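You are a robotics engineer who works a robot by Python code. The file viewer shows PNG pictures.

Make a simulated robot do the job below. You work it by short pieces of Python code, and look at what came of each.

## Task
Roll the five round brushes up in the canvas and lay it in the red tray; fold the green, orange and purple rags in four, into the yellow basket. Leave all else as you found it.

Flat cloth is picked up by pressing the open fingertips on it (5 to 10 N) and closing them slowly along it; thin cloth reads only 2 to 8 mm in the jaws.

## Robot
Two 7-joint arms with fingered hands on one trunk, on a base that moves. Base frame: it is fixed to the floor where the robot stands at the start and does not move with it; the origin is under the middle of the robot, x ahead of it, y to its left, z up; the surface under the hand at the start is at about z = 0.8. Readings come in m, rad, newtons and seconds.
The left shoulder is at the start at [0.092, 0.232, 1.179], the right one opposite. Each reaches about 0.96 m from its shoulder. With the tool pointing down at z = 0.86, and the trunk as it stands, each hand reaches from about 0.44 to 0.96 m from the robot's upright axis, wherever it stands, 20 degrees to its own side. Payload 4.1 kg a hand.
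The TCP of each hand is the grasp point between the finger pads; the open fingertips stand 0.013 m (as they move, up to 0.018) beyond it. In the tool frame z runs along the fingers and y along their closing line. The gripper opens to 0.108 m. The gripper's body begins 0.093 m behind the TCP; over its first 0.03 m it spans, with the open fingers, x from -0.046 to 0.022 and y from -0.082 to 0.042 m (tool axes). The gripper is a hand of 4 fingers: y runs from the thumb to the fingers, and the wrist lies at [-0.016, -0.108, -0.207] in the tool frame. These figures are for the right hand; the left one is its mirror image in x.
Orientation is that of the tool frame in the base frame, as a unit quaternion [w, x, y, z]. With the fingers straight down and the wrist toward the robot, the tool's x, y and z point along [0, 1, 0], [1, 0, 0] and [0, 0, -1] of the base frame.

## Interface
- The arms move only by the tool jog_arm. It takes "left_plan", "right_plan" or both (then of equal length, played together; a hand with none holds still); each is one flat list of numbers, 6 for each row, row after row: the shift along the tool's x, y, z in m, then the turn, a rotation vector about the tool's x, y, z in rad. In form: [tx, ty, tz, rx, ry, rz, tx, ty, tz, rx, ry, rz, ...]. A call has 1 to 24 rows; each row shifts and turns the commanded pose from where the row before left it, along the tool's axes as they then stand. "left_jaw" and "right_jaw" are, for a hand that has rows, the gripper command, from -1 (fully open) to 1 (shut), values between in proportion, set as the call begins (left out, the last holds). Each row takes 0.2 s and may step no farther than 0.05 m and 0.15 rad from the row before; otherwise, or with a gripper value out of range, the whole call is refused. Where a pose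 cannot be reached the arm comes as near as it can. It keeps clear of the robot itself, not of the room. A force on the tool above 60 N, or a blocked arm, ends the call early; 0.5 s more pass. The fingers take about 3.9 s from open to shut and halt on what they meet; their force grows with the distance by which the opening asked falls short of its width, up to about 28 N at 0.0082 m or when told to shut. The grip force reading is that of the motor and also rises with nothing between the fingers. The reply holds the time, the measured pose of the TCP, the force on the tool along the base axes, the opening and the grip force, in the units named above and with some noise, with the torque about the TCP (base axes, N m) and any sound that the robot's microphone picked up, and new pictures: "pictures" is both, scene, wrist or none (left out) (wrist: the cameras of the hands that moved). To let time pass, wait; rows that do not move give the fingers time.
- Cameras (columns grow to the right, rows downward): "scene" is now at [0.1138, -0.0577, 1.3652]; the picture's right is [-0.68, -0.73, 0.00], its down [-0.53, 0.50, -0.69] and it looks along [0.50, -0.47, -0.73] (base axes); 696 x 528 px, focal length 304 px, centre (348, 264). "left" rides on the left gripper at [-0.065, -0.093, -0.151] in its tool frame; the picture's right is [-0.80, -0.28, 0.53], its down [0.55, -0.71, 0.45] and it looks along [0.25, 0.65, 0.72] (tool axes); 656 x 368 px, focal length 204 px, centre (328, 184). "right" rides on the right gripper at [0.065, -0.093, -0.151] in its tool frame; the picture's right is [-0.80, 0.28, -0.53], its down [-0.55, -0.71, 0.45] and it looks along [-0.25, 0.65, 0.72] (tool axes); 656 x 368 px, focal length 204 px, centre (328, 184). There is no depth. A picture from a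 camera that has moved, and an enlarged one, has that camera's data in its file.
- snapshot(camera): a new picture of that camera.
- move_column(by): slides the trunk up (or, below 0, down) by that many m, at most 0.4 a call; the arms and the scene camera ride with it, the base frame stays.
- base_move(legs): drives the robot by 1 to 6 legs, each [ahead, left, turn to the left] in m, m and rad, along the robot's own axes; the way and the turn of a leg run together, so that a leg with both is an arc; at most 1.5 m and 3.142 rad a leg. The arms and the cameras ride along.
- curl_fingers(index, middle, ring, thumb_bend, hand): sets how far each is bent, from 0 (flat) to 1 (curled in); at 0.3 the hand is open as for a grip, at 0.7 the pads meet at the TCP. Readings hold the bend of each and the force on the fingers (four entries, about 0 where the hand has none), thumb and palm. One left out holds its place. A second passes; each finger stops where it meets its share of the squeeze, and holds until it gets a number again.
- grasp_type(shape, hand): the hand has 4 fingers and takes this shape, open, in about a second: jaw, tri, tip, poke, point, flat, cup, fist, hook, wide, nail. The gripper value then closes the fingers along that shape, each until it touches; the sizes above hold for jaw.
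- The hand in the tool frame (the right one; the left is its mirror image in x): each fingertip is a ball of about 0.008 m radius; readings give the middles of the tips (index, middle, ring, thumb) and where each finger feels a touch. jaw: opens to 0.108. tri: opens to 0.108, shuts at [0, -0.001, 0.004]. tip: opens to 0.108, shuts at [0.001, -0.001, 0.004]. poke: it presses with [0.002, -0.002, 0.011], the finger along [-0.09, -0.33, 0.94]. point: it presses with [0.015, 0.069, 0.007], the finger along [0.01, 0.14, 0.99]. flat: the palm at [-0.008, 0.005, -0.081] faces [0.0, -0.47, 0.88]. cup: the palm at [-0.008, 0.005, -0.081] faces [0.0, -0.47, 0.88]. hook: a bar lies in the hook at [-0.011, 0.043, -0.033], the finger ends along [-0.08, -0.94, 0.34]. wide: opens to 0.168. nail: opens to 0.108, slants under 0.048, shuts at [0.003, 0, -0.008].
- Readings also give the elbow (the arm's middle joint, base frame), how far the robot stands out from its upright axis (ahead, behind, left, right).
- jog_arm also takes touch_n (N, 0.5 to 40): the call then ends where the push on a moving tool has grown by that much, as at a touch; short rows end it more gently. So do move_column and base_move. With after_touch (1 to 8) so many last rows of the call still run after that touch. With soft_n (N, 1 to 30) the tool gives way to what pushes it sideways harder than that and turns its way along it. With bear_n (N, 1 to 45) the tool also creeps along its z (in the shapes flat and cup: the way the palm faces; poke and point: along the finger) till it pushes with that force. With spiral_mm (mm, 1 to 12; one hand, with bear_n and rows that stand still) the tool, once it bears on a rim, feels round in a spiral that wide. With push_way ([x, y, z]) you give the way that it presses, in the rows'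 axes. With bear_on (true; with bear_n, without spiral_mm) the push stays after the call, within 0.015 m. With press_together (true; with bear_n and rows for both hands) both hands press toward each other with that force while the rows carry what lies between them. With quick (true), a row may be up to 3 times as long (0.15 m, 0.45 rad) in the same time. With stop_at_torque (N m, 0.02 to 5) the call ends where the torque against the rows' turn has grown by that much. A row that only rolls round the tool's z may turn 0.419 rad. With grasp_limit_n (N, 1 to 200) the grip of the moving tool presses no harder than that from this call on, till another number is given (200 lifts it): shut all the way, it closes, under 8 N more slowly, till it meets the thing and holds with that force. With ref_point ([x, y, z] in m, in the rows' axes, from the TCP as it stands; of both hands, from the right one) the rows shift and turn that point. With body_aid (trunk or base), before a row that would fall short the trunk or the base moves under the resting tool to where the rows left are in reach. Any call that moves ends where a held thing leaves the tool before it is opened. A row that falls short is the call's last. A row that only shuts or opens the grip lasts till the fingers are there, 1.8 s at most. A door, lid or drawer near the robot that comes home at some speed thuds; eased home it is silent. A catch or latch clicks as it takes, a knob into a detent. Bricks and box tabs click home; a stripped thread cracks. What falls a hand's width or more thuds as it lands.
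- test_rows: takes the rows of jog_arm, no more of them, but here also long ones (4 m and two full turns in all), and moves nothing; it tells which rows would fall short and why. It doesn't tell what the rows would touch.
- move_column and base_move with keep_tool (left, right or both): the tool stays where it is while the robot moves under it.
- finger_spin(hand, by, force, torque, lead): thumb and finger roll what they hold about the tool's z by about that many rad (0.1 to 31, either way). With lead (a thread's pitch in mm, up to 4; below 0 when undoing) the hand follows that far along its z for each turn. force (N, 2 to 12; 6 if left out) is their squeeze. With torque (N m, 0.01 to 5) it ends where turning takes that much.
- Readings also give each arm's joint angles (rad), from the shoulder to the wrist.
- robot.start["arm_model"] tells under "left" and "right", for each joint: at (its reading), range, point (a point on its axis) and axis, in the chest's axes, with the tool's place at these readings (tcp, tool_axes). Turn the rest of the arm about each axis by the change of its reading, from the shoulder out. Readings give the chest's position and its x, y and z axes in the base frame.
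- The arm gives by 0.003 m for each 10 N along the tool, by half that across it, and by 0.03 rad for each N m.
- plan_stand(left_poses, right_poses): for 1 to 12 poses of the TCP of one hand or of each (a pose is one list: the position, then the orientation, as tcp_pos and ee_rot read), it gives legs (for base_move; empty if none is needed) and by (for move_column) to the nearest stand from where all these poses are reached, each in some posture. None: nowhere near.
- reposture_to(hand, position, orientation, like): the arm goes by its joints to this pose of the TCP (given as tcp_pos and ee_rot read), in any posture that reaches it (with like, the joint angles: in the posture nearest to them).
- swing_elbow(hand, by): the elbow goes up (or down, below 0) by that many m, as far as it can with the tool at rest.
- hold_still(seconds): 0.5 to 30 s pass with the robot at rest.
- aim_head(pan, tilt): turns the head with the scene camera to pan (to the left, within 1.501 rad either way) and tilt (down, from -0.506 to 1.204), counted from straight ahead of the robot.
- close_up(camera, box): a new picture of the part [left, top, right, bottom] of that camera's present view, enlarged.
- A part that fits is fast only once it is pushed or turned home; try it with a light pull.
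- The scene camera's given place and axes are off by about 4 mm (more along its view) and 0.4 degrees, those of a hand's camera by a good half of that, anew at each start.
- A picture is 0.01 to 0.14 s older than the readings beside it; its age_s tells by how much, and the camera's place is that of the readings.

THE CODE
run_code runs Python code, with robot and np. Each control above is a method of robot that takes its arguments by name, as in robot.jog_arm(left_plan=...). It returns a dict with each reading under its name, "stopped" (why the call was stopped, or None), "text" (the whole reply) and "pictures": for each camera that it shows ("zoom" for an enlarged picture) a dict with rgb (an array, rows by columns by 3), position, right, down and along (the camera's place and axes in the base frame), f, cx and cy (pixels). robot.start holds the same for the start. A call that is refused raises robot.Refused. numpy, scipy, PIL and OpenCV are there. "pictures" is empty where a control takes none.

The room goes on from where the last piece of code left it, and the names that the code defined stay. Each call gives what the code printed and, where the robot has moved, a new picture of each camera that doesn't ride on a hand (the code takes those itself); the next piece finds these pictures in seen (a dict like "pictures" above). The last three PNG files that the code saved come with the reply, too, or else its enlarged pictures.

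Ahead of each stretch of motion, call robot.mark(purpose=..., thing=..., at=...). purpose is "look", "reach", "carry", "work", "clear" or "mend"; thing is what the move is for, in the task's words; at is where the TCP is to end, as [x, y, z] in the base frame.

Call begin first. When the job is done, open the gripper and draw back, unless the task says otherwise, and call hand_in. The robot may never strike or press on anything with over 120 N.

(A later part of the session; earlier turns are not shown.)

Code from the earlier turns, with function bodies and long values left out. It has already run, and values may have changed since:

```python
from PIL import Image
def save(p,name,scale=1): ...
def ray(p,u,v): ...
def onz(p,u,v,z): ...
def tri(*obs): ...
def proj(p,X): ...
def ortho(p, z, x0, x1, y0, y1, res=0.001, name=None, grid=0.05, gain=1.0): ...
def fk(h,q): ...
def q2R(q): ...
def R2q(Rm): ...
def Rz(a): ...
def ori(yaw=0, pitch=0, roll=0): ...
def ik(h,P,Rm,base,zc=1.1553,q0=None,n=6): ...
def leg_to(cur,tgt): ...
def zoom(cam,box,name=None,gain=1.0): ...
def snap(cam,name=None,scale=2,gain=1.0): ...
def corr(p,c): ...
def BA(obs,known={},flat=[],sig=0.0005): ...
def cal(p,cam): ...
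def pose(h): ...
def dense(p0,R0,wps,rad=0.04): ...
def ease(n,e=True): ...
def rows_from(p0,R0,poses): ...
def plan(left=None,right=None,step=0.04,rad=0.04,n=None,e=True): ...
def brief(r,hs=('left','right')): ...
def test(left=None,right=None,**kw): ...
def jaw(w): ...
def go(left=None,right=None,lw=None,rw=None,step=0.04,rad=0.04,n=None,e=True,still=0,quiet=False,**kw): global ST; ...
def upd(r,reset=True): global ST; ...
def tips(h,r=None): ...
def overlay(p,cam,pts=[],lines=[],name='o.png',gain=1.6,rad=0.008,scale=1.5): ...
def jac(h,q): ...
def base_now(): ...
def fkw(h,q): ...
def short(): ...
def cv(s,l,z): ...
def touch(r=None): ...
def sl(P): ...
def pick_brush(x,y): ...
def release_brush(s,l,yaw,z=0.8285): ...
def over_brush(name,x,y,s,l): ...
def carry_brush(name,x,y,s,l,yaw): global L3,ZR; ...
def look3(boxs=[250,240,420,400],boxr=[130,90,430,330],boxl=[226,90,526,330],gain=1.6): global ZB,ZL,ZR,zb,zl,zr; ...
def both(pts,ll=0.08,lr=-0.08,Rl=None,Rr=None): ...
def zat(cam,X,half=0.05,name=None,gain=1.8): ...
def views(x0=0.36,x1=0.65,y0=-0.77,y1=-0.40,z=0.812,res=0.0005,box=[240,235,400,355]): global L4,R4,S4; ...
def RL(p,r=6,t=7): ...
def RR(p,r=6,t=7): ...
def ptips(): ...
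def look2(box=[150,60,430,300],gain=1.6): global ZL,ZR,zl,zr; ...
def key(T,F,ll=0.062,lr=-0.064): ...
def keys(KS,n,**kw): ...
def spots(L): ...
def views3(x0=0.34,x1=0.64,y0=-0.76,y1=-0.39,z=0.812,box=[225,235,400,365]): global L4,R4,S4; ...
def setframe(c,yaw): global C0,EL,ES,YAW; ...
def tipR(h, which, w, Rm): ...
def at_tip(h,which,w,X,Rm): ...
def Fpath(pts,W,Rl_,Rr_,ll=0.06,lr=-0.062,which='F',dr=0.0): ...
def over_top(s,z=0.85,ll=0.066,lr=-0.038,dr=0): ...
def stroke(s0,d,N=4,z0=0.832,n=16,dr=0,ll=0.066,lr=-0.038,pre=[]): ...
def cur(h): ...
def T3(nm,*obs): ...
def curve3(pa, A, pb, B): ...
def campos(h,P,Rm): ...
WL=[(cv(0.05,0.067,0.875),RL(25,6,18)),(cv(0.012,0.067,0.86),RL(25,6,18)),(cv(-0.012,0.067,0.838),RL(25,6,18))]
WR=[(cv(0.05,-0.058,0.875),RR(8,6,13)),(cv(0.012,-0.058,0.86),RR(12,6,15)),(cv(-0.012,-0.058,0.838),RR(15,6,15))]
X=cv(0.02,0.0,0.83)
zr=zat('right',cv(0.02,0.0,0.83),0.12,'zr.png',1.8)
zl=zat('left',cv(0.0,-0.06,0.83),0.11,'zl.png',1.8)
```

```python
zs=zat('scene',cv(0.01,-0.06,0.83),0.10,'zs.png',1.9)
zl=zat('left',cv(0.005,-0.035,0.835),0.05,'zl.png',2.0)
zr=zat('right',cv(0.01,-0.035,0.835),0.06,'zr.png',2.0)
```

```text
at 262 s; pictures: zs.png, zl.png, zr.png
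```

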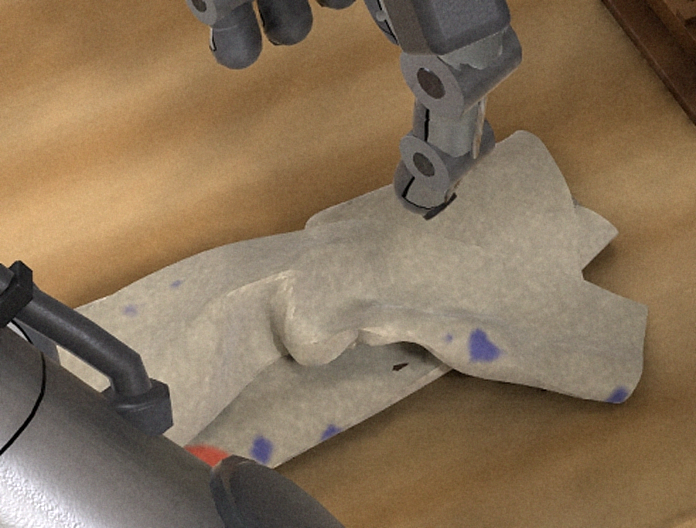

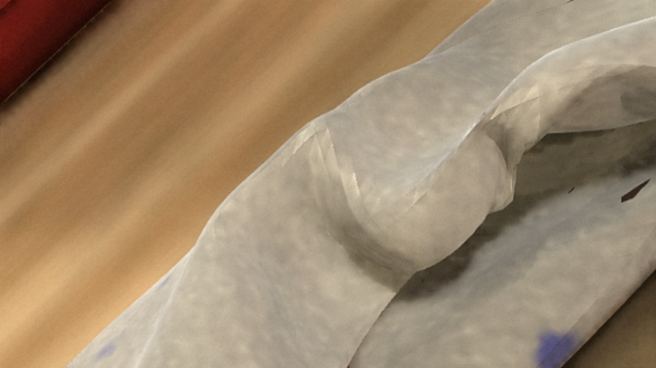

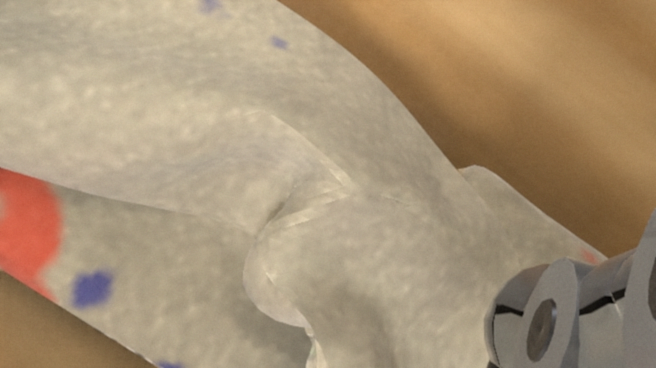

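```python
zl=zat('left',cv(0.0,-0.09,0.83),0.10,'zl.png',1.9)
zr=zat('right',cv(0.0,0.08,0.83),0.09,'zr.png',1.9)
for nm,uv,z in [('lobe',(525,132),0.82),('rear corner',(625,402),0.82),('c2',(645,305),0.82),('notch',(582,272),0.82),('in',(618,232),0.81),('pleat',(306,225),0.81),('knot',(320,365),0.83),('rear loop',(400,398),0.806)]:
    print(nm,sl(onz(zs,*uv,z)))
```

```text
lobe (0.0347, -0.135)
rear corner (-0.0613, -0.1084)
c2 (-0.0366, -0.1316)
notch (-0.0179, -0.1219)
in (-0.0051, -0.1439)
pleat (0.0429, -0.0626)
knot (-0.0146, -0.036)
rear loop (-0.0217, -0.0583)
at 262 s; pictures: zl.png, zr.png
```

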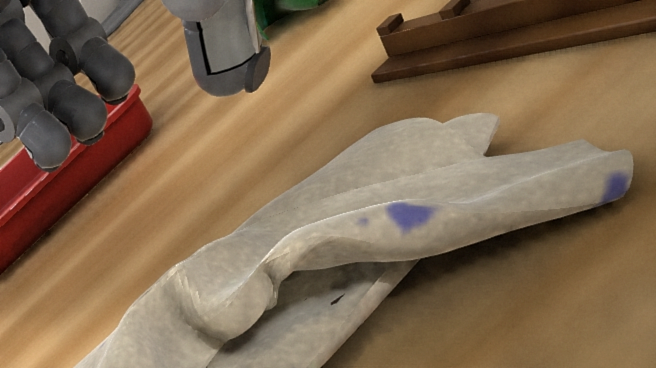

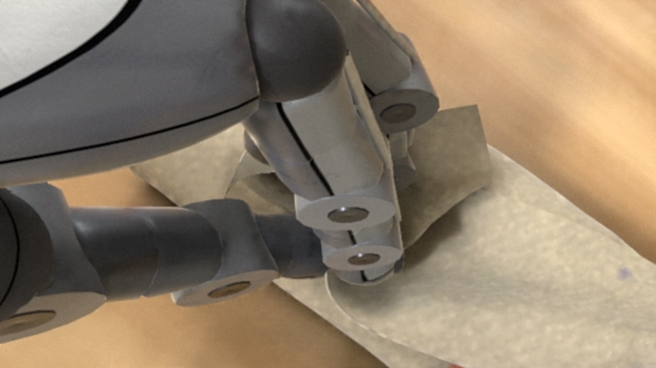

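```python
T3('blue',(zs,483,345),(zl,408,215))
T3('end blue',(zs,619,395),(zl,617,185))
T3('c2',(zs,646,307),(zl,632,152));T3('c2b',(zs,646,307),(zl,585,140))
T3('notch',(zs,582,272),(zl,487,155))
T3('in',(zs,618,232),(zl,497,118))
T3('lobe',(zs,527,131),(zl,425,118))
T3('speck',(zs,400,367),(zl,337,300))
print('rear edge');curve3(zs,[(380,343),(420,345),(470,375),(520,385),(570,396),(615,402)],zl,[(290,272),(340,266),(400,260),(460,248),(520,226),(580,208),(620,198)])
zs2=zat('scene',cv(-0.03,-0.10,0.825),0.06,'zs2.png',2.0)
zl2=zat('left',cv(-0.04,-0.10,0.825),0.055,'zl2.png',2.0)
```

```text
blue [ 0.3448 -0.6594  0.8247] sl (-0.0288, -0.0819) err [0.0007, 0.0007]
end blue [ 0.3207 -0.6918  0.8054] sl (-0.0523, -0.1147) err [0.0011, 0.0011]
c2 [ 0.3441 -0.7242  0.7908] sl (-0.0283, -0.1467) err [0.0065, 0.0065]
c2b [ 0.3443 -0.7185  0.8004] sl (-0.0282, -0.1411) err [0.0015, 0.0015]
notch [ 0.3606 -0.7059  0.8076] sl (-0.0121, -0.1281) err [0.0014, 0.0014]
in [ 0.3673 -0.7226  0.8089] sl (-0.0052, -0.1447) err [0.0007, 0.0007]
lobe [ 0.404  -0.7242  0.8103] sl (0.0316, -0.1457) err [0.0106, 0.0106]
speck [ 0.3587 -0.6402  0.8102] sl (-0.0153, -0.0625) err [0.0005, 0.0005]
rear edge
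(380, 343) (-0.0155, -0.0548) 0.8285 [0.0001, 0.0001]
(420, 345) (-0.0161, -0.068) 0.8187 [0.0, 0.0]
(470, 375) (-0.0293, -0.0769) 0.8144 [0.0, 0.0]
(520, 385) (-0.0358, -0.09) 0.8082 [0.0001, 0.0001]
(570, 396) (-0.0451, -0.1015) 0.8063 [0.0, 0.0]
(615, 402) (-0.0504, -0.1139) 0.801 [0.0, 0.0]
at 262 s; pictures: zs2.png, zl2.png
```

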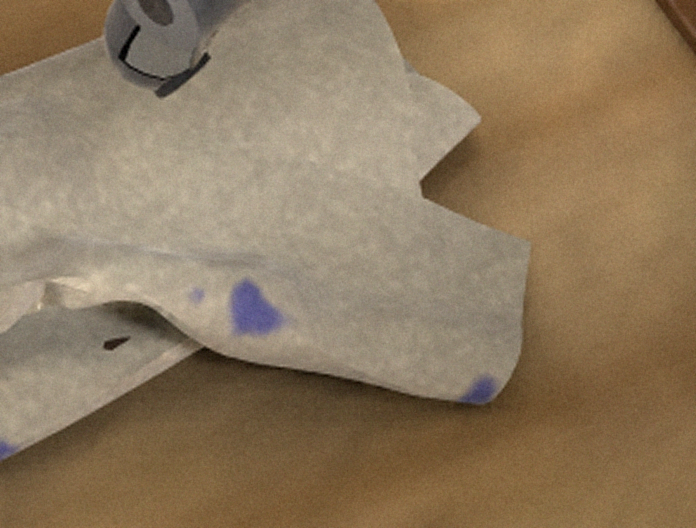

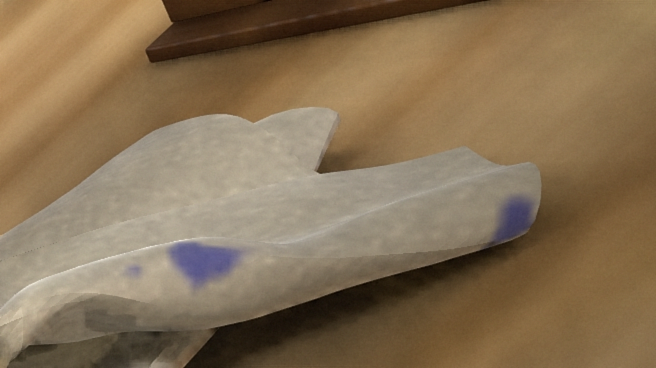

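```python
robot.mark(purpose='work',thing='the canvas (wrap outer end over the roll)',at=[float(v) for v in cv(-0.034,0.074,0.83)])
go(left=[(cv(-0.034,0.074,0.83),RL(25,6,18))],n=5,quiet=True)
robot.mark(purpose='clear',thing='the canvas',at=[float(v) for v in cv(0.0,0.085,0.89)])
go(left=[(cv(-0.036,0.074,0.84),RL(25,6,18))],lw=0.03,n=4,quiet=True)
go(left=[(cv(-0.036,0.078,0.87),RL(15,6,14)),(cv(0.0,0.085,0.895),RL(0,6,8))],lw=0.05,n=8,rad=0.02)
zs=zat('scene',cv(0.0,0.0,0.82),0.17,'zs.png',1.8)
zr=zat('right',cv(0.0,0.04,0.82),0.12,'zr.png',1.8); zl=zat('left',cv(0.0,0.0,0.82),0.15,'zl.png',1.8)
```

```text
left p [0.3762, -0.4933, 0.8945] F [0.0, -0.4, -0.1] w 0.049 g 0.1 ff [0.0, 0.0, 0.0, 0.0, 0.0, 0.0] q [ 1.7   0.52 -1.85  2.   -2.32  1.23 -0.89] el [0.404, -0.22, 1.315]
  > left joints allow a turn about the tool's z of: [3.142, -4.887]
at 267 s; pictures: scene, zs.png, zr.png, zl.png
```

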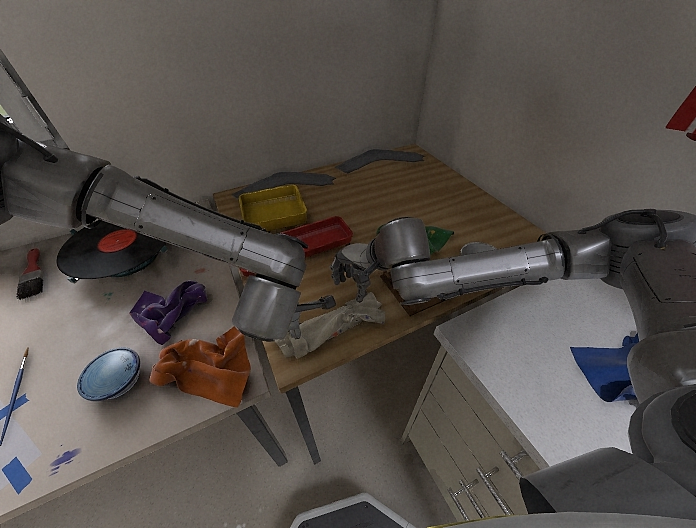

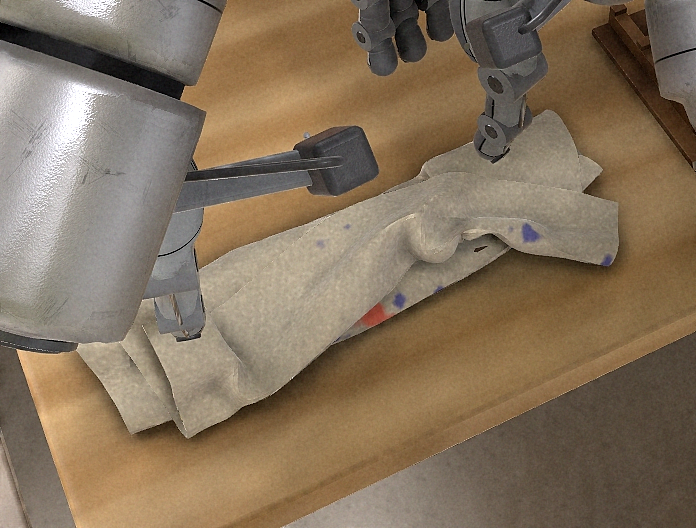

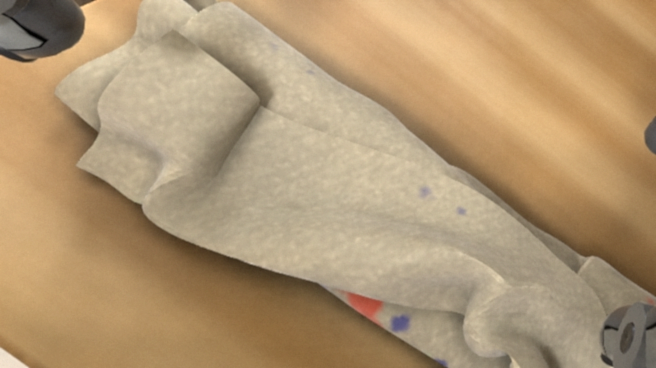

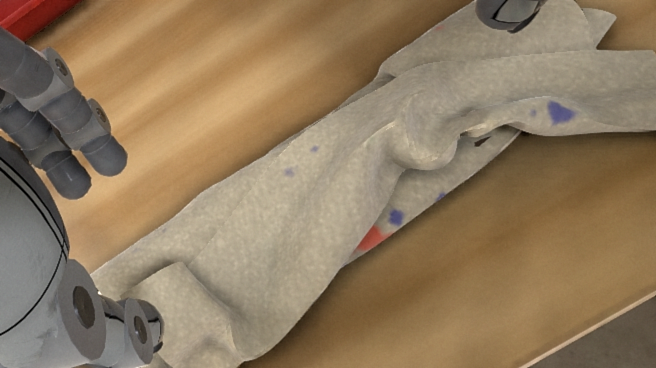

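```python
X=cv(0.0,0.09,0.825)
zs=zat('scene',X,0.07,'zs.png',1.9)
zr=zat('right',X,0.065,'zr.png',1.9); zl=zat('left',X,0.075,'zl.png',1.9)
```

```text
at 267 s; pictures: zs.png, zr.png, zl.png
```

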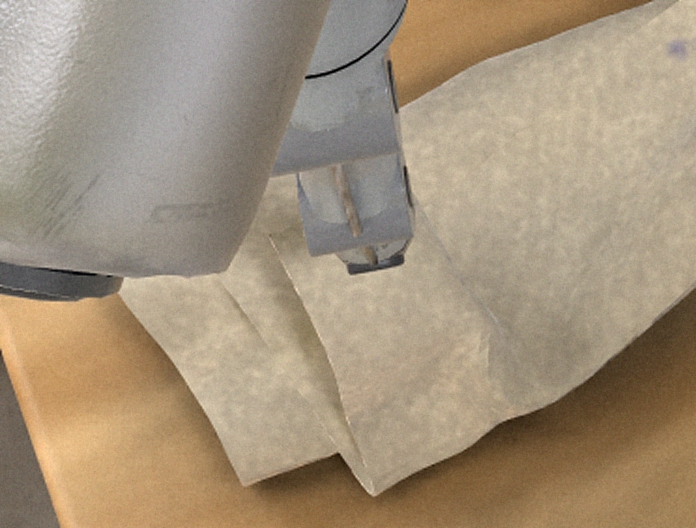

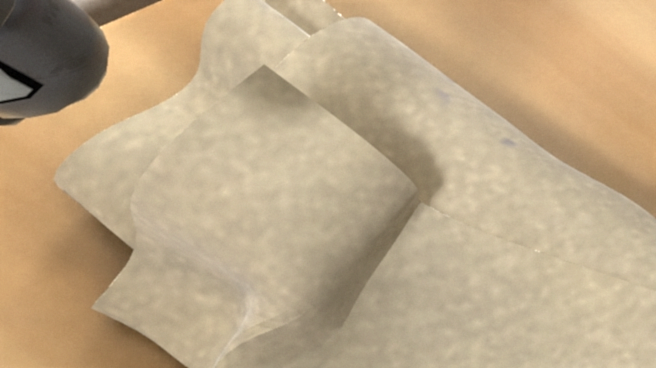

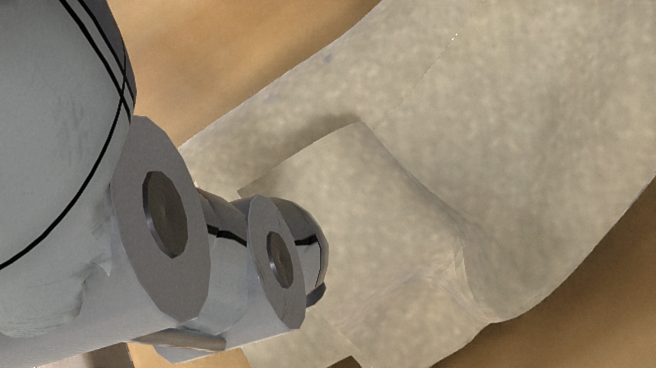

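```python
T3('corner',(zs,269,234),(zr,265,66),(zl,237,191))
T3('edge2',(zr,417,187),(zl,360,121))
T3('crest end',(zs,374,496),(zr,93,307))
T3('loop rear L',(zs,245,486),(zr,55,180))
T3('speck',(zr,508,142),(zl,328,58))
T3('white',(zr,538,251),(zl,455,37))
T3('kink',(zr,250,300),(zl,460,245),(zs,490,345))
T3('pinch pt',(zl,492,322),(zs,503,420))
print('lat edge');curve3(zs,[(300,295),(325,350),(340,400),(355,450)],zr,[(265,66),(200,115),(150,165),(133,205),(132,250),(93,307)])
```

```text
corner [ 0.3794 -0.4739  0.8466] sl (0.0026, 0.1041) err [0.0003, 0.0009, 0.0009]
edge2 [ 0.3821 -0.5029  0.8334] sl (0.0057, 0.0753) err [0.0007, 0.0007]
crest end [ 0.3394 -0.4734  0.8074] sl (-0.0375, 0.104) err [0.001, 0.001]
loop rear L [ 0.3521 -0.4516  0.8124] sl (-0.0251, 0.126) err [0.0015, 0.0015]
speck [ 0.403  -0.5041  0.8283] sl (0.0267, 0.0744) err [0.0009, 0.0009]
white [ 0.3815 -0.531   0.8412] sl (0.0057, 0.0471) err [0.0009, 0.0009]
kink [ 0.3468 -0.5042  0.8326] sl (-0.0295, 0.0733) err [0.0036, 0.0021, 0.0032]
pinch pt [ 0.3361 -0.5016  0.8159] sl (-0.0402, 0.0757) err [0.0002, 0.0002]
lat edge
(300, 295) (-0.0114, 0.1032) 0.8438 [0.0, 0.0]
(325, 350) (-0.0211, 0.1028) 0.8374 [0.0, 0.0]
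(340, 400) (-0.0259, 0.1032) 0.8256 [0.0, 0.0]
(355, 450) (-0.0313, 0.1037) 0.8146 [0.0, 0.0]
at 267 s; pictures: none, as the robot has not moved
```

```python
Rl=RL(-25,6,0)
wa=at_tip('left','F',0.04,cv(0.028,0.104,0.86),Rl); wb=at_tip('left','F',0.04,cv(0.020,0.104,0.8365),Rl)
print(sl(wb[0]),wb[0][2]); T=wb[0]+tipR('left','T',0.04,Rl); print('T',sl(T),T[2])
wc=at_tip('left','F',0.0,cv(-0.004,0.104,0.8365),Rl); print(sl(wc[0]),wc[0][2])
print(np.linalg.norm(campos('left',*wb)-campos('right',*pose('right'))))
test(left=[wa,wb,wc,(cv(-0.03,0.10,0.88),RL(0,6,0)),(cv(-0.075,0.11,0.85),RL(20,6,0))])
```

```text
(-0.0033, 0.095) 0.8528386652034937
T (-0.03, 0.0969) 0.8617514106658349
(-0.0091, 0.095) 0.8443862999686798
0.09163165056739032
12 every row is in reach
left fingertips at the last pose, as now bent (base frame): [[0.334, -0.477, 0.857], [0.335, -0.458, 0.856], [0.335, -0.441, 0.858], [0.272, -0.463, 0.836]]
at 267 s; pictures: scene
```

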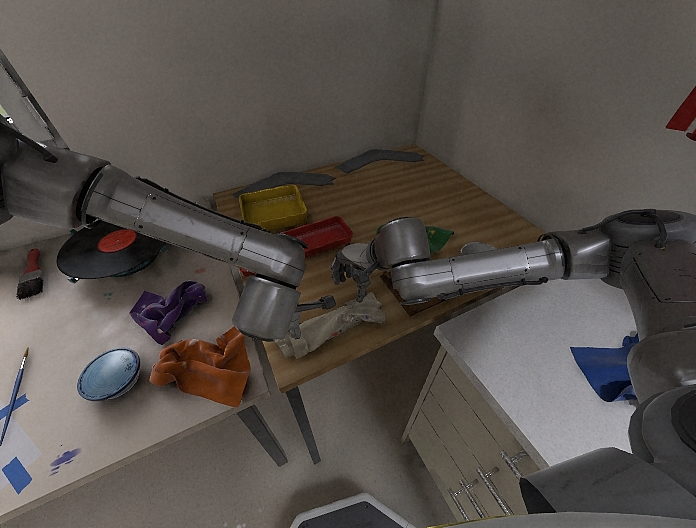

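```python
robot.mark(purpose='reach',thing='the canvas (left outer corner)',at=[float(v) for v in wc[0]])
go(left=[wa,wb],lw=0.04,n=9,rad=0.012,quiet=True)
zr0=zat('right',cv(0.0,0.095,0.84),0.06,'zr0.png',1.9)
go(left=[wc],lw=0.0,n=8,e=False,still=1,grasp_limit_n=15)
ptips()
zr=zat('right',cv(0.0,0.095,0.84),0.06,'zr.png',1.9)
```

```text
left p [0.3671, -0.4828, 0.8444] F [1.1, 0.0, 0.7] w 0.0 g 14.8 ff [0.1, 0.0, 0.0, 0.1, 0.0, 0.1] q [ 1.55  0.59 -1.83  1.71 -1.84  0.96 -1.28] el [0.413, -0.176, 1.267]
  > left joints allow a turn about the tool's z of: [0.698, -6.283]
left [(-0.0091, 0.0855, 0.8406), (-0.0101, 0.1044, 0.8385), (-0.0114, 0.1216, 0.8409), (-0.0199, 0.0933, 0.8449)]
right [(0.0585, -0.0478, 0.8849), (0.0615, -0.0665, 0.8824), (0.0639, -0.0826, 0.8856), (-0.0098, -0.069, 0.8849)]
at 271 s; pictures: scene, zr0.png, zr.png
```

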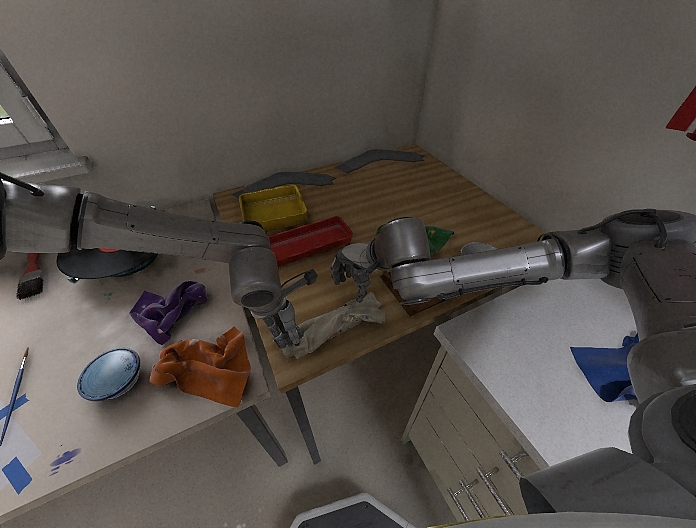

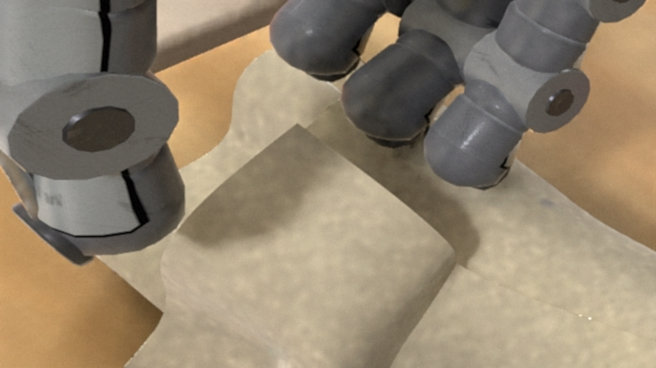

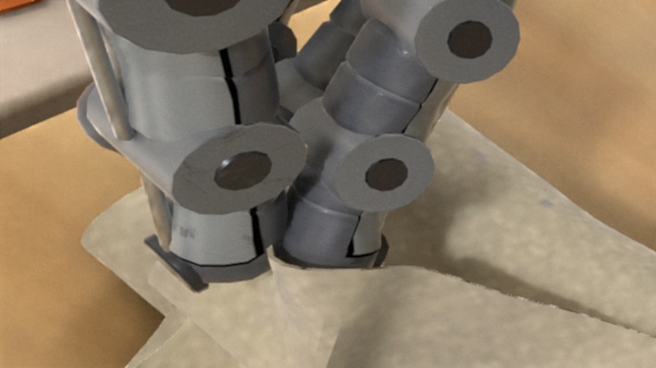

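```python
robot.mark(purpose='work',thing='the canvas (unfold the hem)',at=[float(v) for v in cv(-0.055,0.112,0.872)])
go(left=[(cv(-0.025,0.102,0.872),RL(-15,6,0)),(cv(-0.055,0.112,0.872),RL(0,6,0))],n=9,rad=0.02)
zs=zat('scene',cv(0.0,0.0,0.82),0.17,'zs.png',1.8)
zr=zat('right',cv(0.0,0.03,0.83),0.13,'zr.png',1.8); zl=zat('left',cv(0.0,-0.02,0.83),0.14,'zl.png',1.8)
```

```text
left p [0.3226, -0.4649, 0.872] F [1.4, 0.9, 0.2] w 0.0 g 14.6 ff [0.1, 0.0, 0.0, 0.0, 0.0, 0.1] q [ 1.67  0.42 -1.88  2.11 -2.33  1.42 -0.61] el [0.4, -0.251, 1.291]
  > left joints allow a turn about the tool's z of: [3.316, -4.712]
at 274 s; pictures: scene, zs.png, zr.png, zl.png
```

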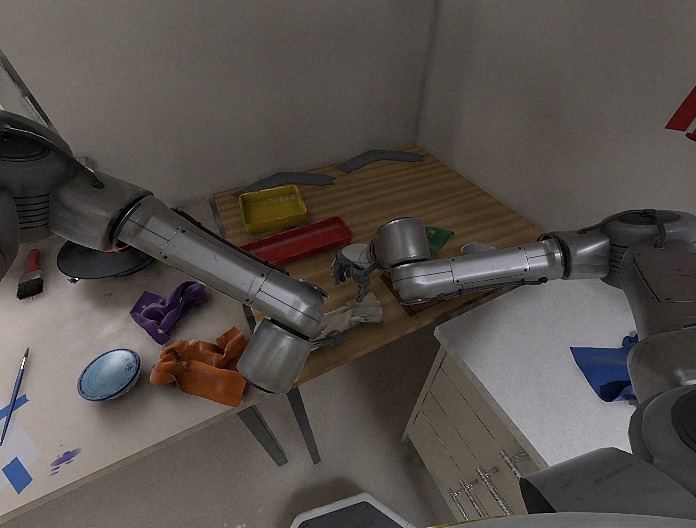

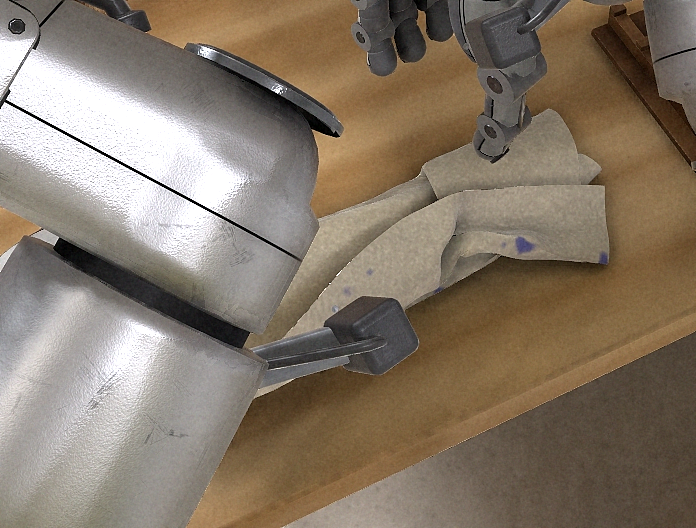

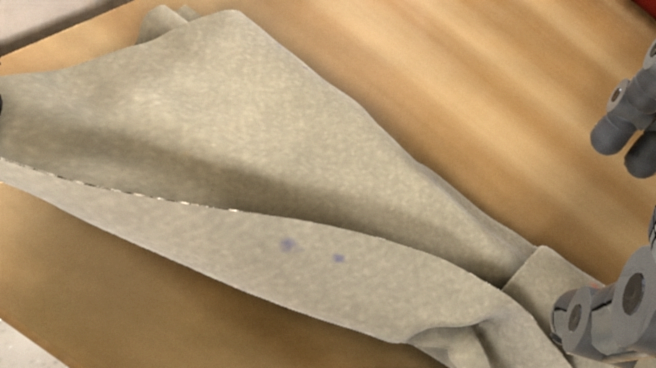

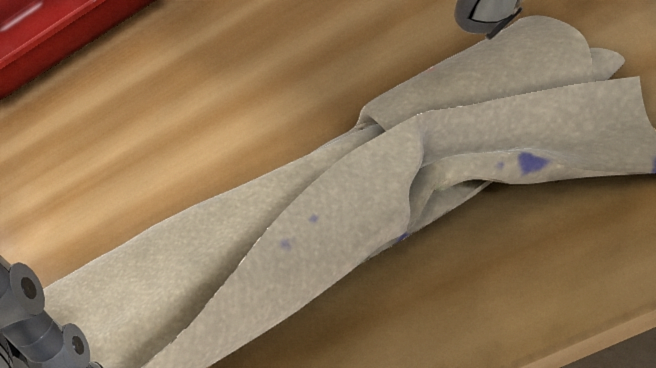

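```python
zs=zat('scene',cv(-0.01,-0.07,0.83),0.09,'zs.png',1.8)
zl=zat('left',cv(-0.01,-0.07,0.83),0.09,'zl.png',1.8)
zr=zat('right',cv(0.0,-0.04,0.83),0.08,'zr.png',1.8)
```

```text
at 274 s; pictures: zs.png, zl.png, zr.png
```

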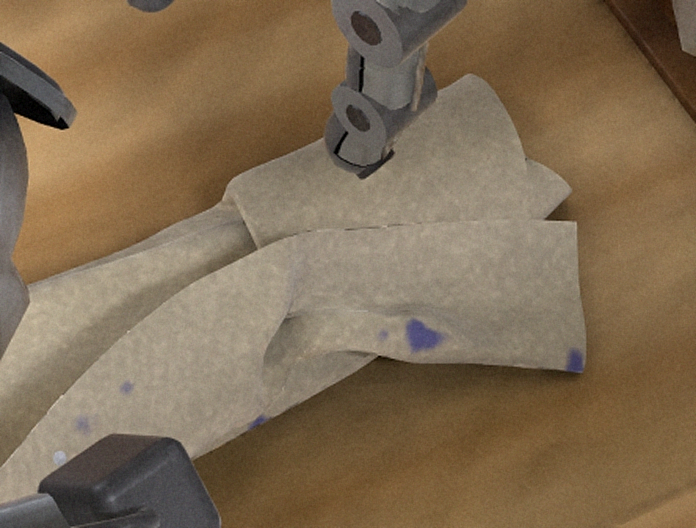

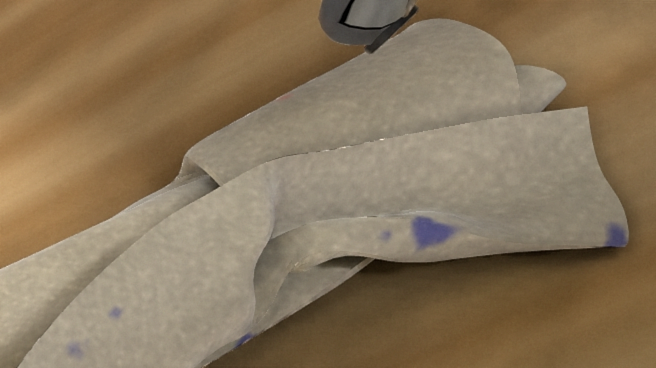

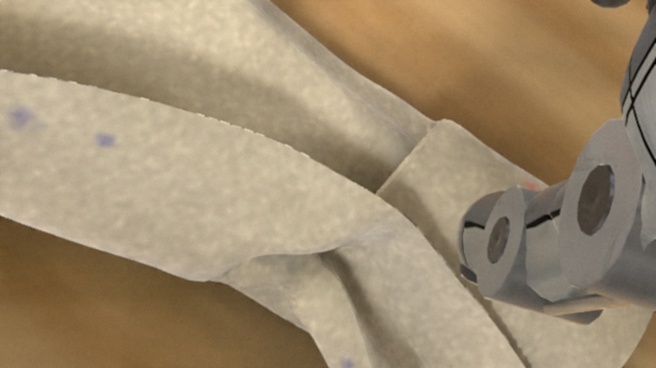

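```python
T3('c2',(zs,577,222),(zl,587,107))
T3('end blue',(zs,575,360),(zl,616,235))
T3('blue',(zs,422,335),(zl,432,231))
T3('sp1',(zs,127,387),(zl,115,312),(zr,106,140))
T3('sp2',(zs,82,425),(zl,74,350),(zr,20,118))
T3('pleat',(zs,230,182),(zl,188,152),(zr,443,121))
T3('in',(zs,571,190),(zl,566,83))
print('edge zr-zl');curve3(zr,[(150,100),(250,131),(330,167),(380,197),(420,230),(470,295),(520,360)],zl,[(20,365),(60,312),(110,262),(160,221),(220,187),(265,163),(320,151),(380,140),(450,126),(520,115),(587,107)])
print('edge zs-zl');curve3(zs,[(180,290),(260,250),(300,234),(380,227),(450,222),(520,219)],zl,[(20,365),(60,312),(110,262),(160,221),(220,187),(265,163),(320,151),(380,140),(450,126),(520,115),(587,107)])
```

```text
c2 [ 0.3562 -0.7155  0.813 ] sl (-0.0164, -0.1378) err [0.0005, 0.0005]
end blue [ 0.324  -0.6935  0.8056] sl (-0.049, -0.1163) err [0.0007, 0.0007]
blue [ 0.3397 -0.6553  0.8256] sl (-0.0339, -0.0779) err [0.0007, 0.0007]
sp1 [ 0.3483 -0.5746  0.8538] sl (-0.0267, 0.0029) err [0.0006, 0.0008, 0.0012]
sp2 [ 0.3428 -0.5599  0.8564] sl (-0.0325, 0.0175) err [0.0003, 0.0008, 0.001]
pleat [ 0.4056 -0.6351  0.8272] sl (0.0315, -0.0566) err [0.001, 0.0012, 0.0015]
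in [ 0.3667 -0.7207  0.8118] sl (-0.0058, -0.1429) err [0.0003, 0.0003]
edge zr-zl
(150, 100) (-0.0136, 0.0033) 0.8503 [0.0, 0.0]
(250, 131) (-0.0063, -0.0171) 0.8479 [0.0, 0.0]
(330, 167) (-0.0009, -0.0365) 0.843 [0.0, 0.0]
(380, 197) (0.0011, -0.0504) 0.84 [0.0, 0.0]
(420, 230) (0.001, -0.0631) 0.8376 [0.0001, 0.0001]
(470, 295) (-0.0025, -0.0831) 0.8308 [0.0, 0.0]
(520, 360) (-0.006, -0.1042) 0.8232 [0.0001, 0.0001]
edge zs-zl
(180, 290) (-0.0039, -0.024) 0.8464 [0.0, 0.0]
(260, 250) (0.0004, -0.0493) 0.8408 [0.0, 0.0]
(300, 234) (0.0018, -0.0619) 0.8376 [0.0, 0.0]
(380, 227) (-0.0012, -0.0843) 0.8292 [0.0, 0.0]
(450, 222) (-0.0043, -0.1044) 0.8216 [0.0, 0.0]
(520, 219) (-0.0077, -0.1248) 0.8135 [0.0001, 0.0001]
at 274 s; pictures: none, as the robot has not moved
```

```python
Rr=RR(-25,6,0)
wa=at_tip('right','F',0.04,cv(0.030,-0.041,0.86),Rr); wb=at_tip('right','F',0.04,cv(0.017,-0.041,0.8345),Rr)
wc=at_tip('right','F',0.0,cv(-0.010,-0.041,0.8345),Rr)
T=wb[0]+tipR('right','T',0.04,Rr); print('T',sl(T),T[2], sl(wc[0]),wc[0][2])
print(np.linalg.norm(campos('right',*wb)-campos('left',*pose('left'))))
PS,n=plan(None,[wa,wb,wc,(cv(-0.03,-0.04,0.87),RR(-12,6,5)),(cv(-0.06,-0.046,0.86),RR(0,6,5)),(cv(-0.075,-0.046,0.82),RR(5,6,5))])
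t=robot.test_rows(right_plan=rows_from(*cur('right'),PS['right']))['text'];print(t)
if t.startswith('every'):
    robot.mark(purpose='reach',thing='the canvas (outer edge)',at=[float(v) for v in wc[0]])
    go(right=[wa,wb],rw=0.04,n=9,rad=0.012)
    zl0=zat('left',cv(0.0,-0.035,0.84),0.06,'zl0.png',1.9)
```

```text
T (-0.033, -0.0339) 0.8597514106658349 (-0.0151, -0.032) 0.8423862999686798
0.13238882218855025
every row is in reach
right fingertips at the last pose, as now bent (base frame): [[0.333, -0.612, 0.82], [0.335, -0.63, 0.817], [0.336, -0.647, 0.821], [0.265, -0.628, 0.814]]
right p [0.3679, -0.61, 0.851] F [-0.8, -0.5, -0.8] w 0.0393 g 0.0 ff [0.0, 0.0, 0.1, 0.1, 0.0, 0.0] q [ 1.06  0.88 -1.38  2.05  1.03 -1.22  1.26] el [0.133, -0.901, 1.149]
  > right joints allow a turn about the tool's z of: [2.618, -3.665]
at 276 s; pictures: scene, zl0.png
```

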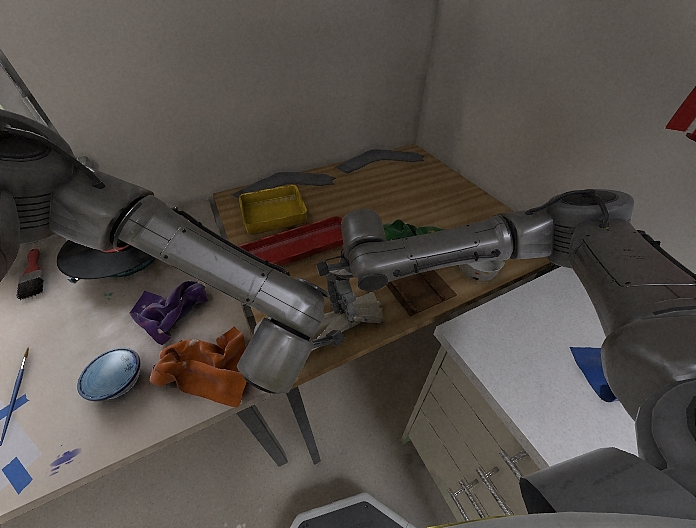

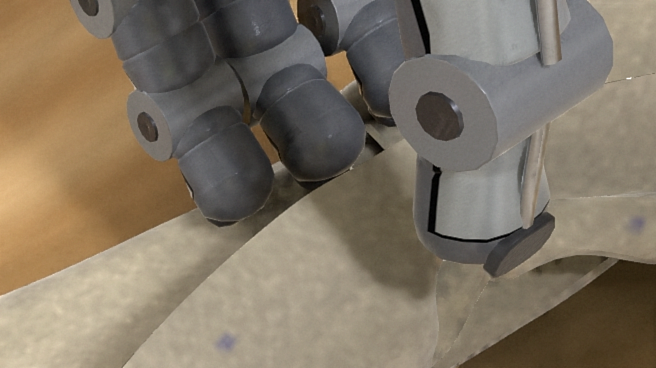

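```python
robot.mark(purpose='work',thing='the canvas (unfold the hem)',at=[float(v) for v in cv(-0.058,-0.045,0.868)])
go(right=[wc],rw=0.0,n=8,e=False,still=1,grasp_limit_n=15,quiet=True)
zl0=zat('left',cv(-0.01,-0.035,0.84),0.06,'zl0.png',1.9)
go(right=[(cv(-0.032,-0.037,0.868),RR(-14,6,3)),(cv(-0.058,-0.046,0.868),RR(0,6,5))],left=[(cv(-0.058,0.112,0.868),RL(0,6,5))],n=9,rad=0.02)
zr=zat('right',cv(-0.02,0.02,0.83),0.13,'zr.png',1.8); zl=zat('left',cv(-0.02,-0.03,0.83),0.14,'zl.png',1.8)
```

```text
left p [0.3174, -0.4662, 0.8678] F [2.0, -5.3, 1.1] w 0.0 g 15.5 ff [0.0, 0.0, 0.0, 0.1, 0.0, 0.0] q [ 1.67  0.42 -1.9   2.13 -2.38  1.38 -0.65] el [0.4, -0.25, 1.292]
right p [0.3159, -0.6218, 0.8686] F [-0.1, 5.8, -0.5] w 0.0 g 14.8 ff [0.0, 0.0, 0.0, 0.1, 0.0, 0.0] q [ 0.76  1.07 -1.38  2.37  0.28 -1.1   1.41] el [0.024, -0.949, 1.115]
  > left joints allow a turn about the tool's z of: [3.142, -4.712]
  > right joints allow a turn about the tool's z of: [1.047, -1.047]
at 281 s; pictures: scene, zl0.png, zr.png, zl.png
```

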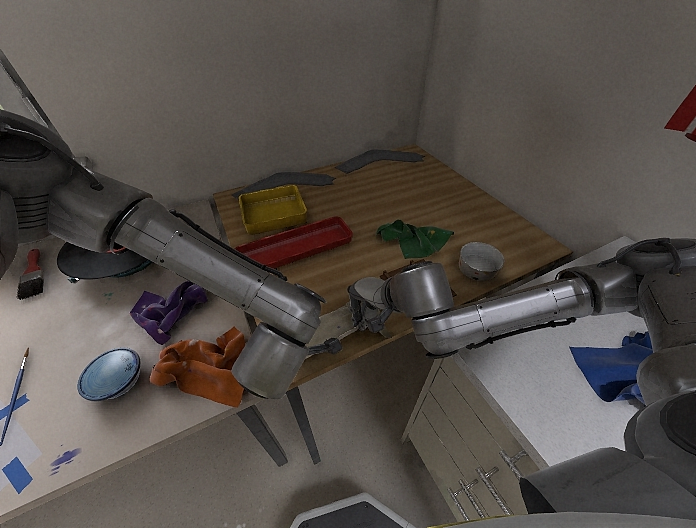

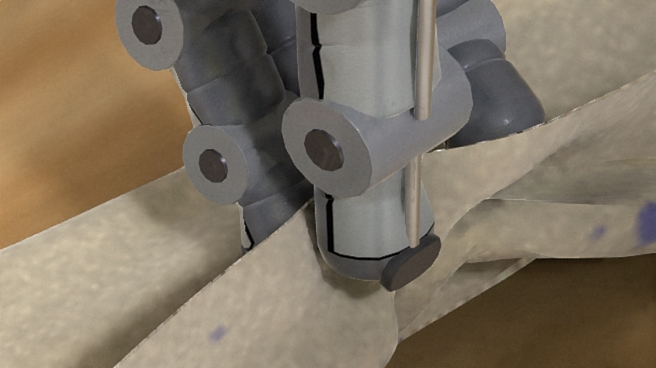

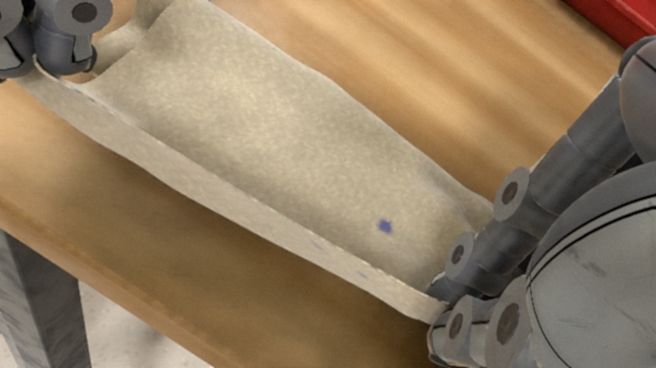

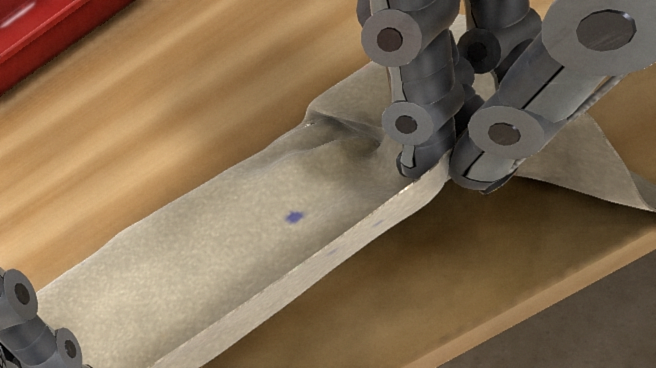

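```python
WL=[(cv(-0.074,0.110,0.85),RL(8,6,6)),(cv(-0.080,0.110,0.824),RL(12,6,6))]
WR=[(cv(-0.074,-0.043,0.85),RR(3,6,6)),(cv(-0.080,-0.043,0.824),RR(4,6,6))]
PS,n=plan(WL,WR,n=8)
t=robot.test_rows(left_plan=rows_from(*cur('left'),PS['left']),right_plan=rows_from(*cur('right'),PS['right']))['text'];print(t)
if t.startswith('every'):
    robot.mark(purpose='work',thing='the canvas (wrap outer end over the roll)',at=[float(v) for v in WR[-1][0]])
    go(left=WL,right=WR,n=8,rad=0.02)
    zr=zat('right',cv(-0.03,0.02,0.82),0.13,'zr.png',1.8); zl=zat('left',cv(-0.03,-0.03,0.82),0.14,'zl.png',1.8)
```

```text
every row is in reach
left fingertips at the last pose, as now bent (base frame): [[0.297, -0.477, 0.821], [0.298, -0.457, 0.819], [0.3, -0.44, 0.82], [0.29, -0.467, 0.818]]
right fingertips at the last pose, as now bent (base frame): [[0.296, -0.612, 0.82], [0.297, -0.628, 0.818], [0.298, -0.647, 0.82], [0.285, -0.619, 0.819]]
left p [0.2959, -0.4665, 0.8242] F [-0.3, -2.6, 0.6] w 0.0 g 15.4 ff [0.0, 0.0, 0.0, 0.0, 0.1, 0.1] q [ 1.57  0.2  -2.    2.11 -2.57  1.68 -0.48] el [0.379, -0.313, 1.225]
right p [0.2934, -0.6194, 0.8241] F [1.3, 2.1, 0.4] w 0.0 g 15.0 ff [0.1, 0.1, 0.0, 0.0, 0.0, 0.1] q [ 0.62  1.04 -1.41  2.31  0.04 -1.03  1.43] el [-0.009, -0.944, 1.078]
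  > left joints allow a turn about the tool's z of: [0.524, -5.411]
  > right joints allow a turn about the tool's z of: [0.873, -5.236]
at 283 s; pictures: scene, zr.png, zl.png
```

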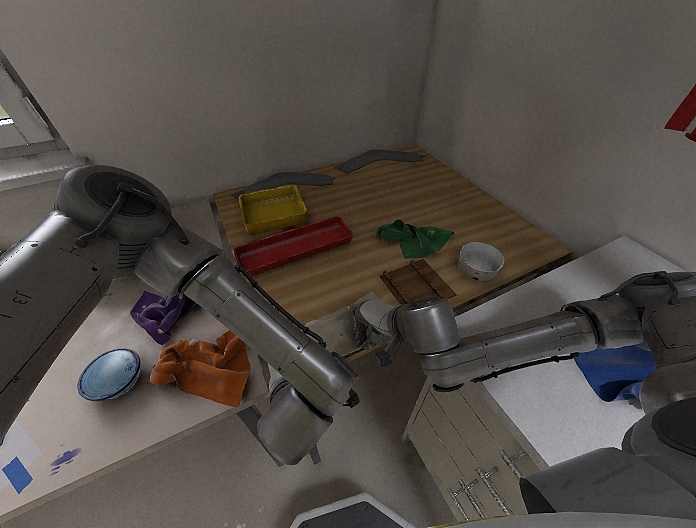

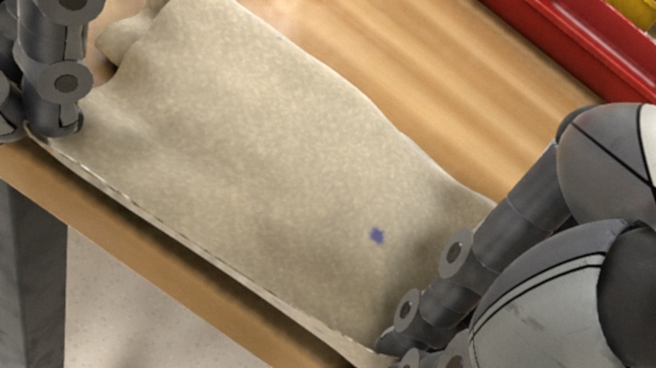

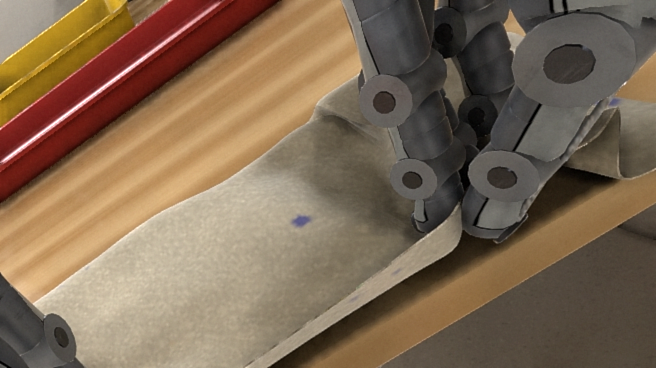

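```python
robot.mark(purpose='clear',thing='the canvas',at=[float(v) for v in cv(-0.01,-0.04,0.895)])
go(left=[(cv(-0.112,0.110,0.826),RL(10,6,6))],right=[(cv(-0.108,-0.043,0.826),RR(0,6,6))],lw=0.025,rw=0.025,n=5,quiet=True)
go(left=[(cv(-0.112,0.112,0.87),RL(0,6,6)),(cv(0.0,0.16,0.91),RL(0,6,6))],right=[(cv(-0.108,-0.043,0.87),RR(-4,6,6)),(cv(0.0,-0.02,0.90),RR(-4,6,3))],lw=0.06,rw=0.085,n=11,rad=0.04)
zs=zat('scene',cv(-0.02,0.0,0.82),0.17,'zs.png',1.8)
zr=zat('right',cv(-0.01,0.03,0.82),0.14,'zr.png',1.8); zl=zat('left',cv(-0.02,0.0,0.82),0.16,'zl.png',1.8)
```

```text
left p [0.3781, -0.4181, 0.9096] F [-0.5, 1.1, -0.2] w 0.0574 g 0.1 ff [0.0, 0.1, 0.1, 0.1, 0.0, 0.1] q [ 1.75  0.68 -1.94  2.17 -2.36  1.21 -0.82] el [0.403, -0.164, 1.347]
right p [0.3744, -0.5971, 0.8998] F [-1.4, 0.4, 0.1] w 0.0863 g 0.1 ff [0.1, 0.0, 0.0, 0.0, 0.0, 0.0] q [ 0.96  0.96 -1.35  2.26  0.57 -1.17  1.39] el [0.093, -0.924, 1.138]
  > left joints allow a turn about the tool's z of: [2.967, -4.887]
  > right joints allow a turn about the tool's z of: [1.571, -0.873]
at 287 s; pictures: scene, zs.png, zr.png, zl.png
```

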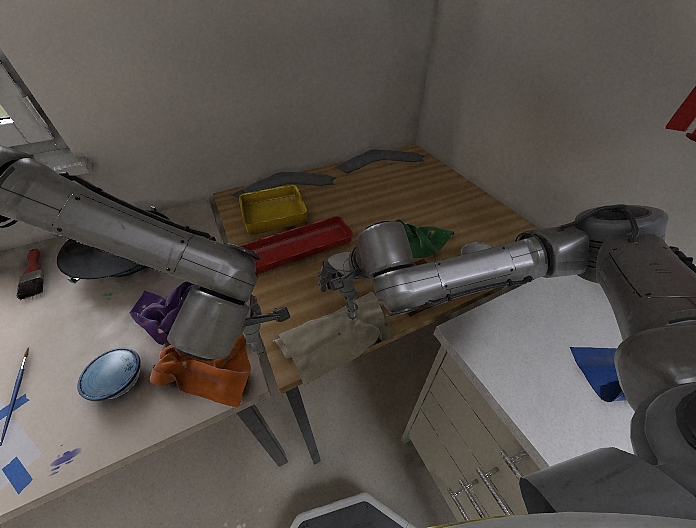

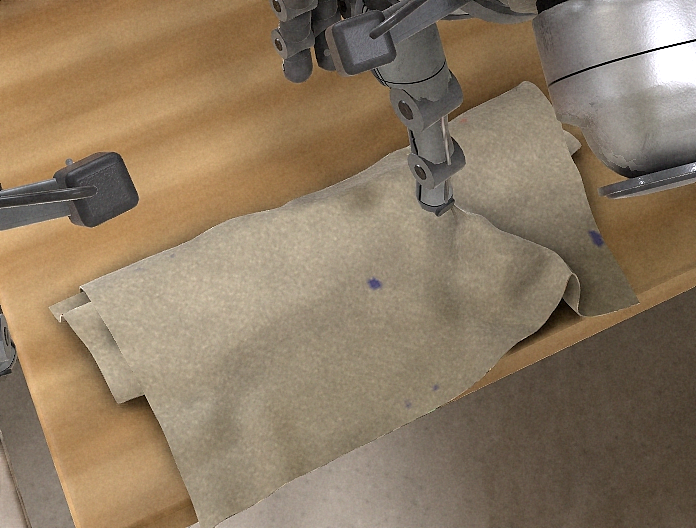

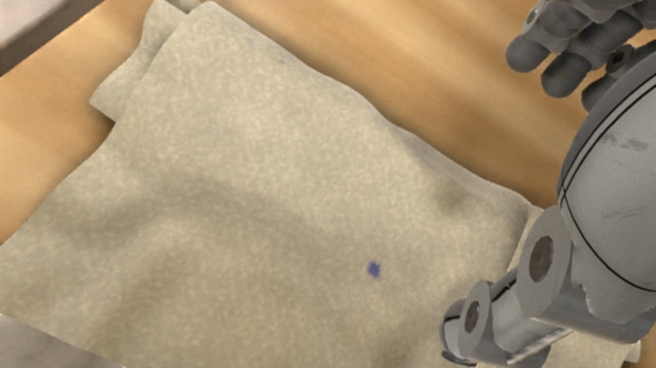

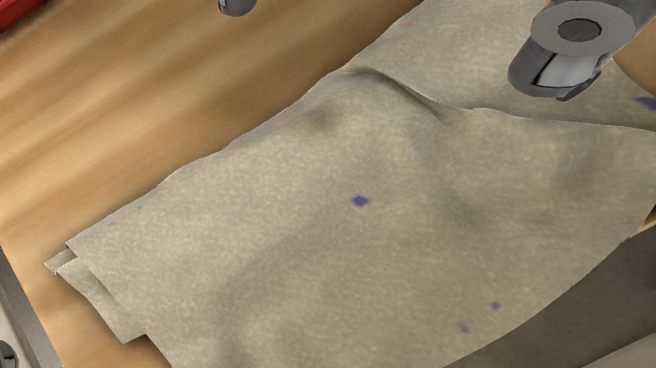

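```python
T3('blue',(zs,374,284),(zr,374,269),(zl,360,200))
T3('front L outer',(zs,80,287),(zl,66,244),(zr,212,2))
T3('inner corner',(zs,49,306),(zl,44,264))
T3('loop rear L',(zs,118,404),(zl,124,344),(zr,90,102))
T3('sp',(zs,436,387),(zl,495,305))
T3('end blue',(zs,596,238),(zl,648,102))
for nm,uv,z in [('R corner',(640,302),0.804),('L corner',(200,524),0.803),('lobe',(527,81),0.815),('ridge end',(575,272),0.83),('ridge foot',(585,317),0.804),('ridge l foot',(490,368),0.804),('in',(581,145),0.812)]:
    print(nm,sl(onz(zs,*uv,z)))
print('front');curve3(zr,[(260,33),(320,72),(380,112),(430,148),(480,180),(525,200)],zl,[(66,244),(120,210),(175,172),(230,143),(290,105),(340,68),(380,35)])
S4=cal(zoom('scene',[250,270,410,392]),'scene')
L4=cal(snap('left'),'left');R4=cal(snap('right'),'right')
Image.fromarray(np.hstack([ortho(p,0.815,0.26,0.46,-0.76,-0.42,res=0.0005,grid=0.02,gain=1.5) for p in (S4,L4)])).save('o.png')
```

```text
blue [ 0.3446 -0.5834  0.8134] sl (-0.0303, -0.0059) err [0.0011, 0.0018, 0.0008]
front L outer [ 0.4124 -0.4579  0.817 ] sl (0.0353, 0.1208) err [0.0004, 0.001, 0.0013]
inner corner [ 0.4026 -0.4408  0.8284] sl (0.0252, 0.1376) err [0.0002, 0.0002]
loop rear L [ 0.3497 -0.4511  0.8117] sl (-0.0276, 0.1264) err [0.001, 0.0011, 0.002]
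sp [ 0.2853 -0.5848  0.8043] sl (-0.0895, -0.0083) err [0.0006, 0.0006]
end blue [ 0.3163 -0.6984  0.8023] sl (-0.0566, -0.1214) err [0.0002, 0.0002]
R corner (-0.0984, -0.1193)
L corner (-0.0947, 0.1141)
lobe (0.0396, -0.139)
ridge end (-0.081, -0.09)
ridge foot (-0.0922, -0.0909)
ridge l foot (-0.0929, -0.0363)
in (-0.0093, -0.1425)
front
(260, 33) (0.0596, 0.1102) 0.7682 [0.0, 0.0]
(320, 72) (0.0519, 0.0691) 0.7813 [0.0, 0.0]
(380, 112) (0.0389, 0.0298) 0.8043 [0.0, 0.0]
(430, 148) (0.037, -0.0013) 0.8023 [0.0, 0.0]
(480, 180) (0.0353, -0.0318) 0.8041 [0.0, 0.0]
(525, 200) (0.0848, -0.0887) 0.7066 [0.0, 0.0]
at 287 s; pictures: o.png
```

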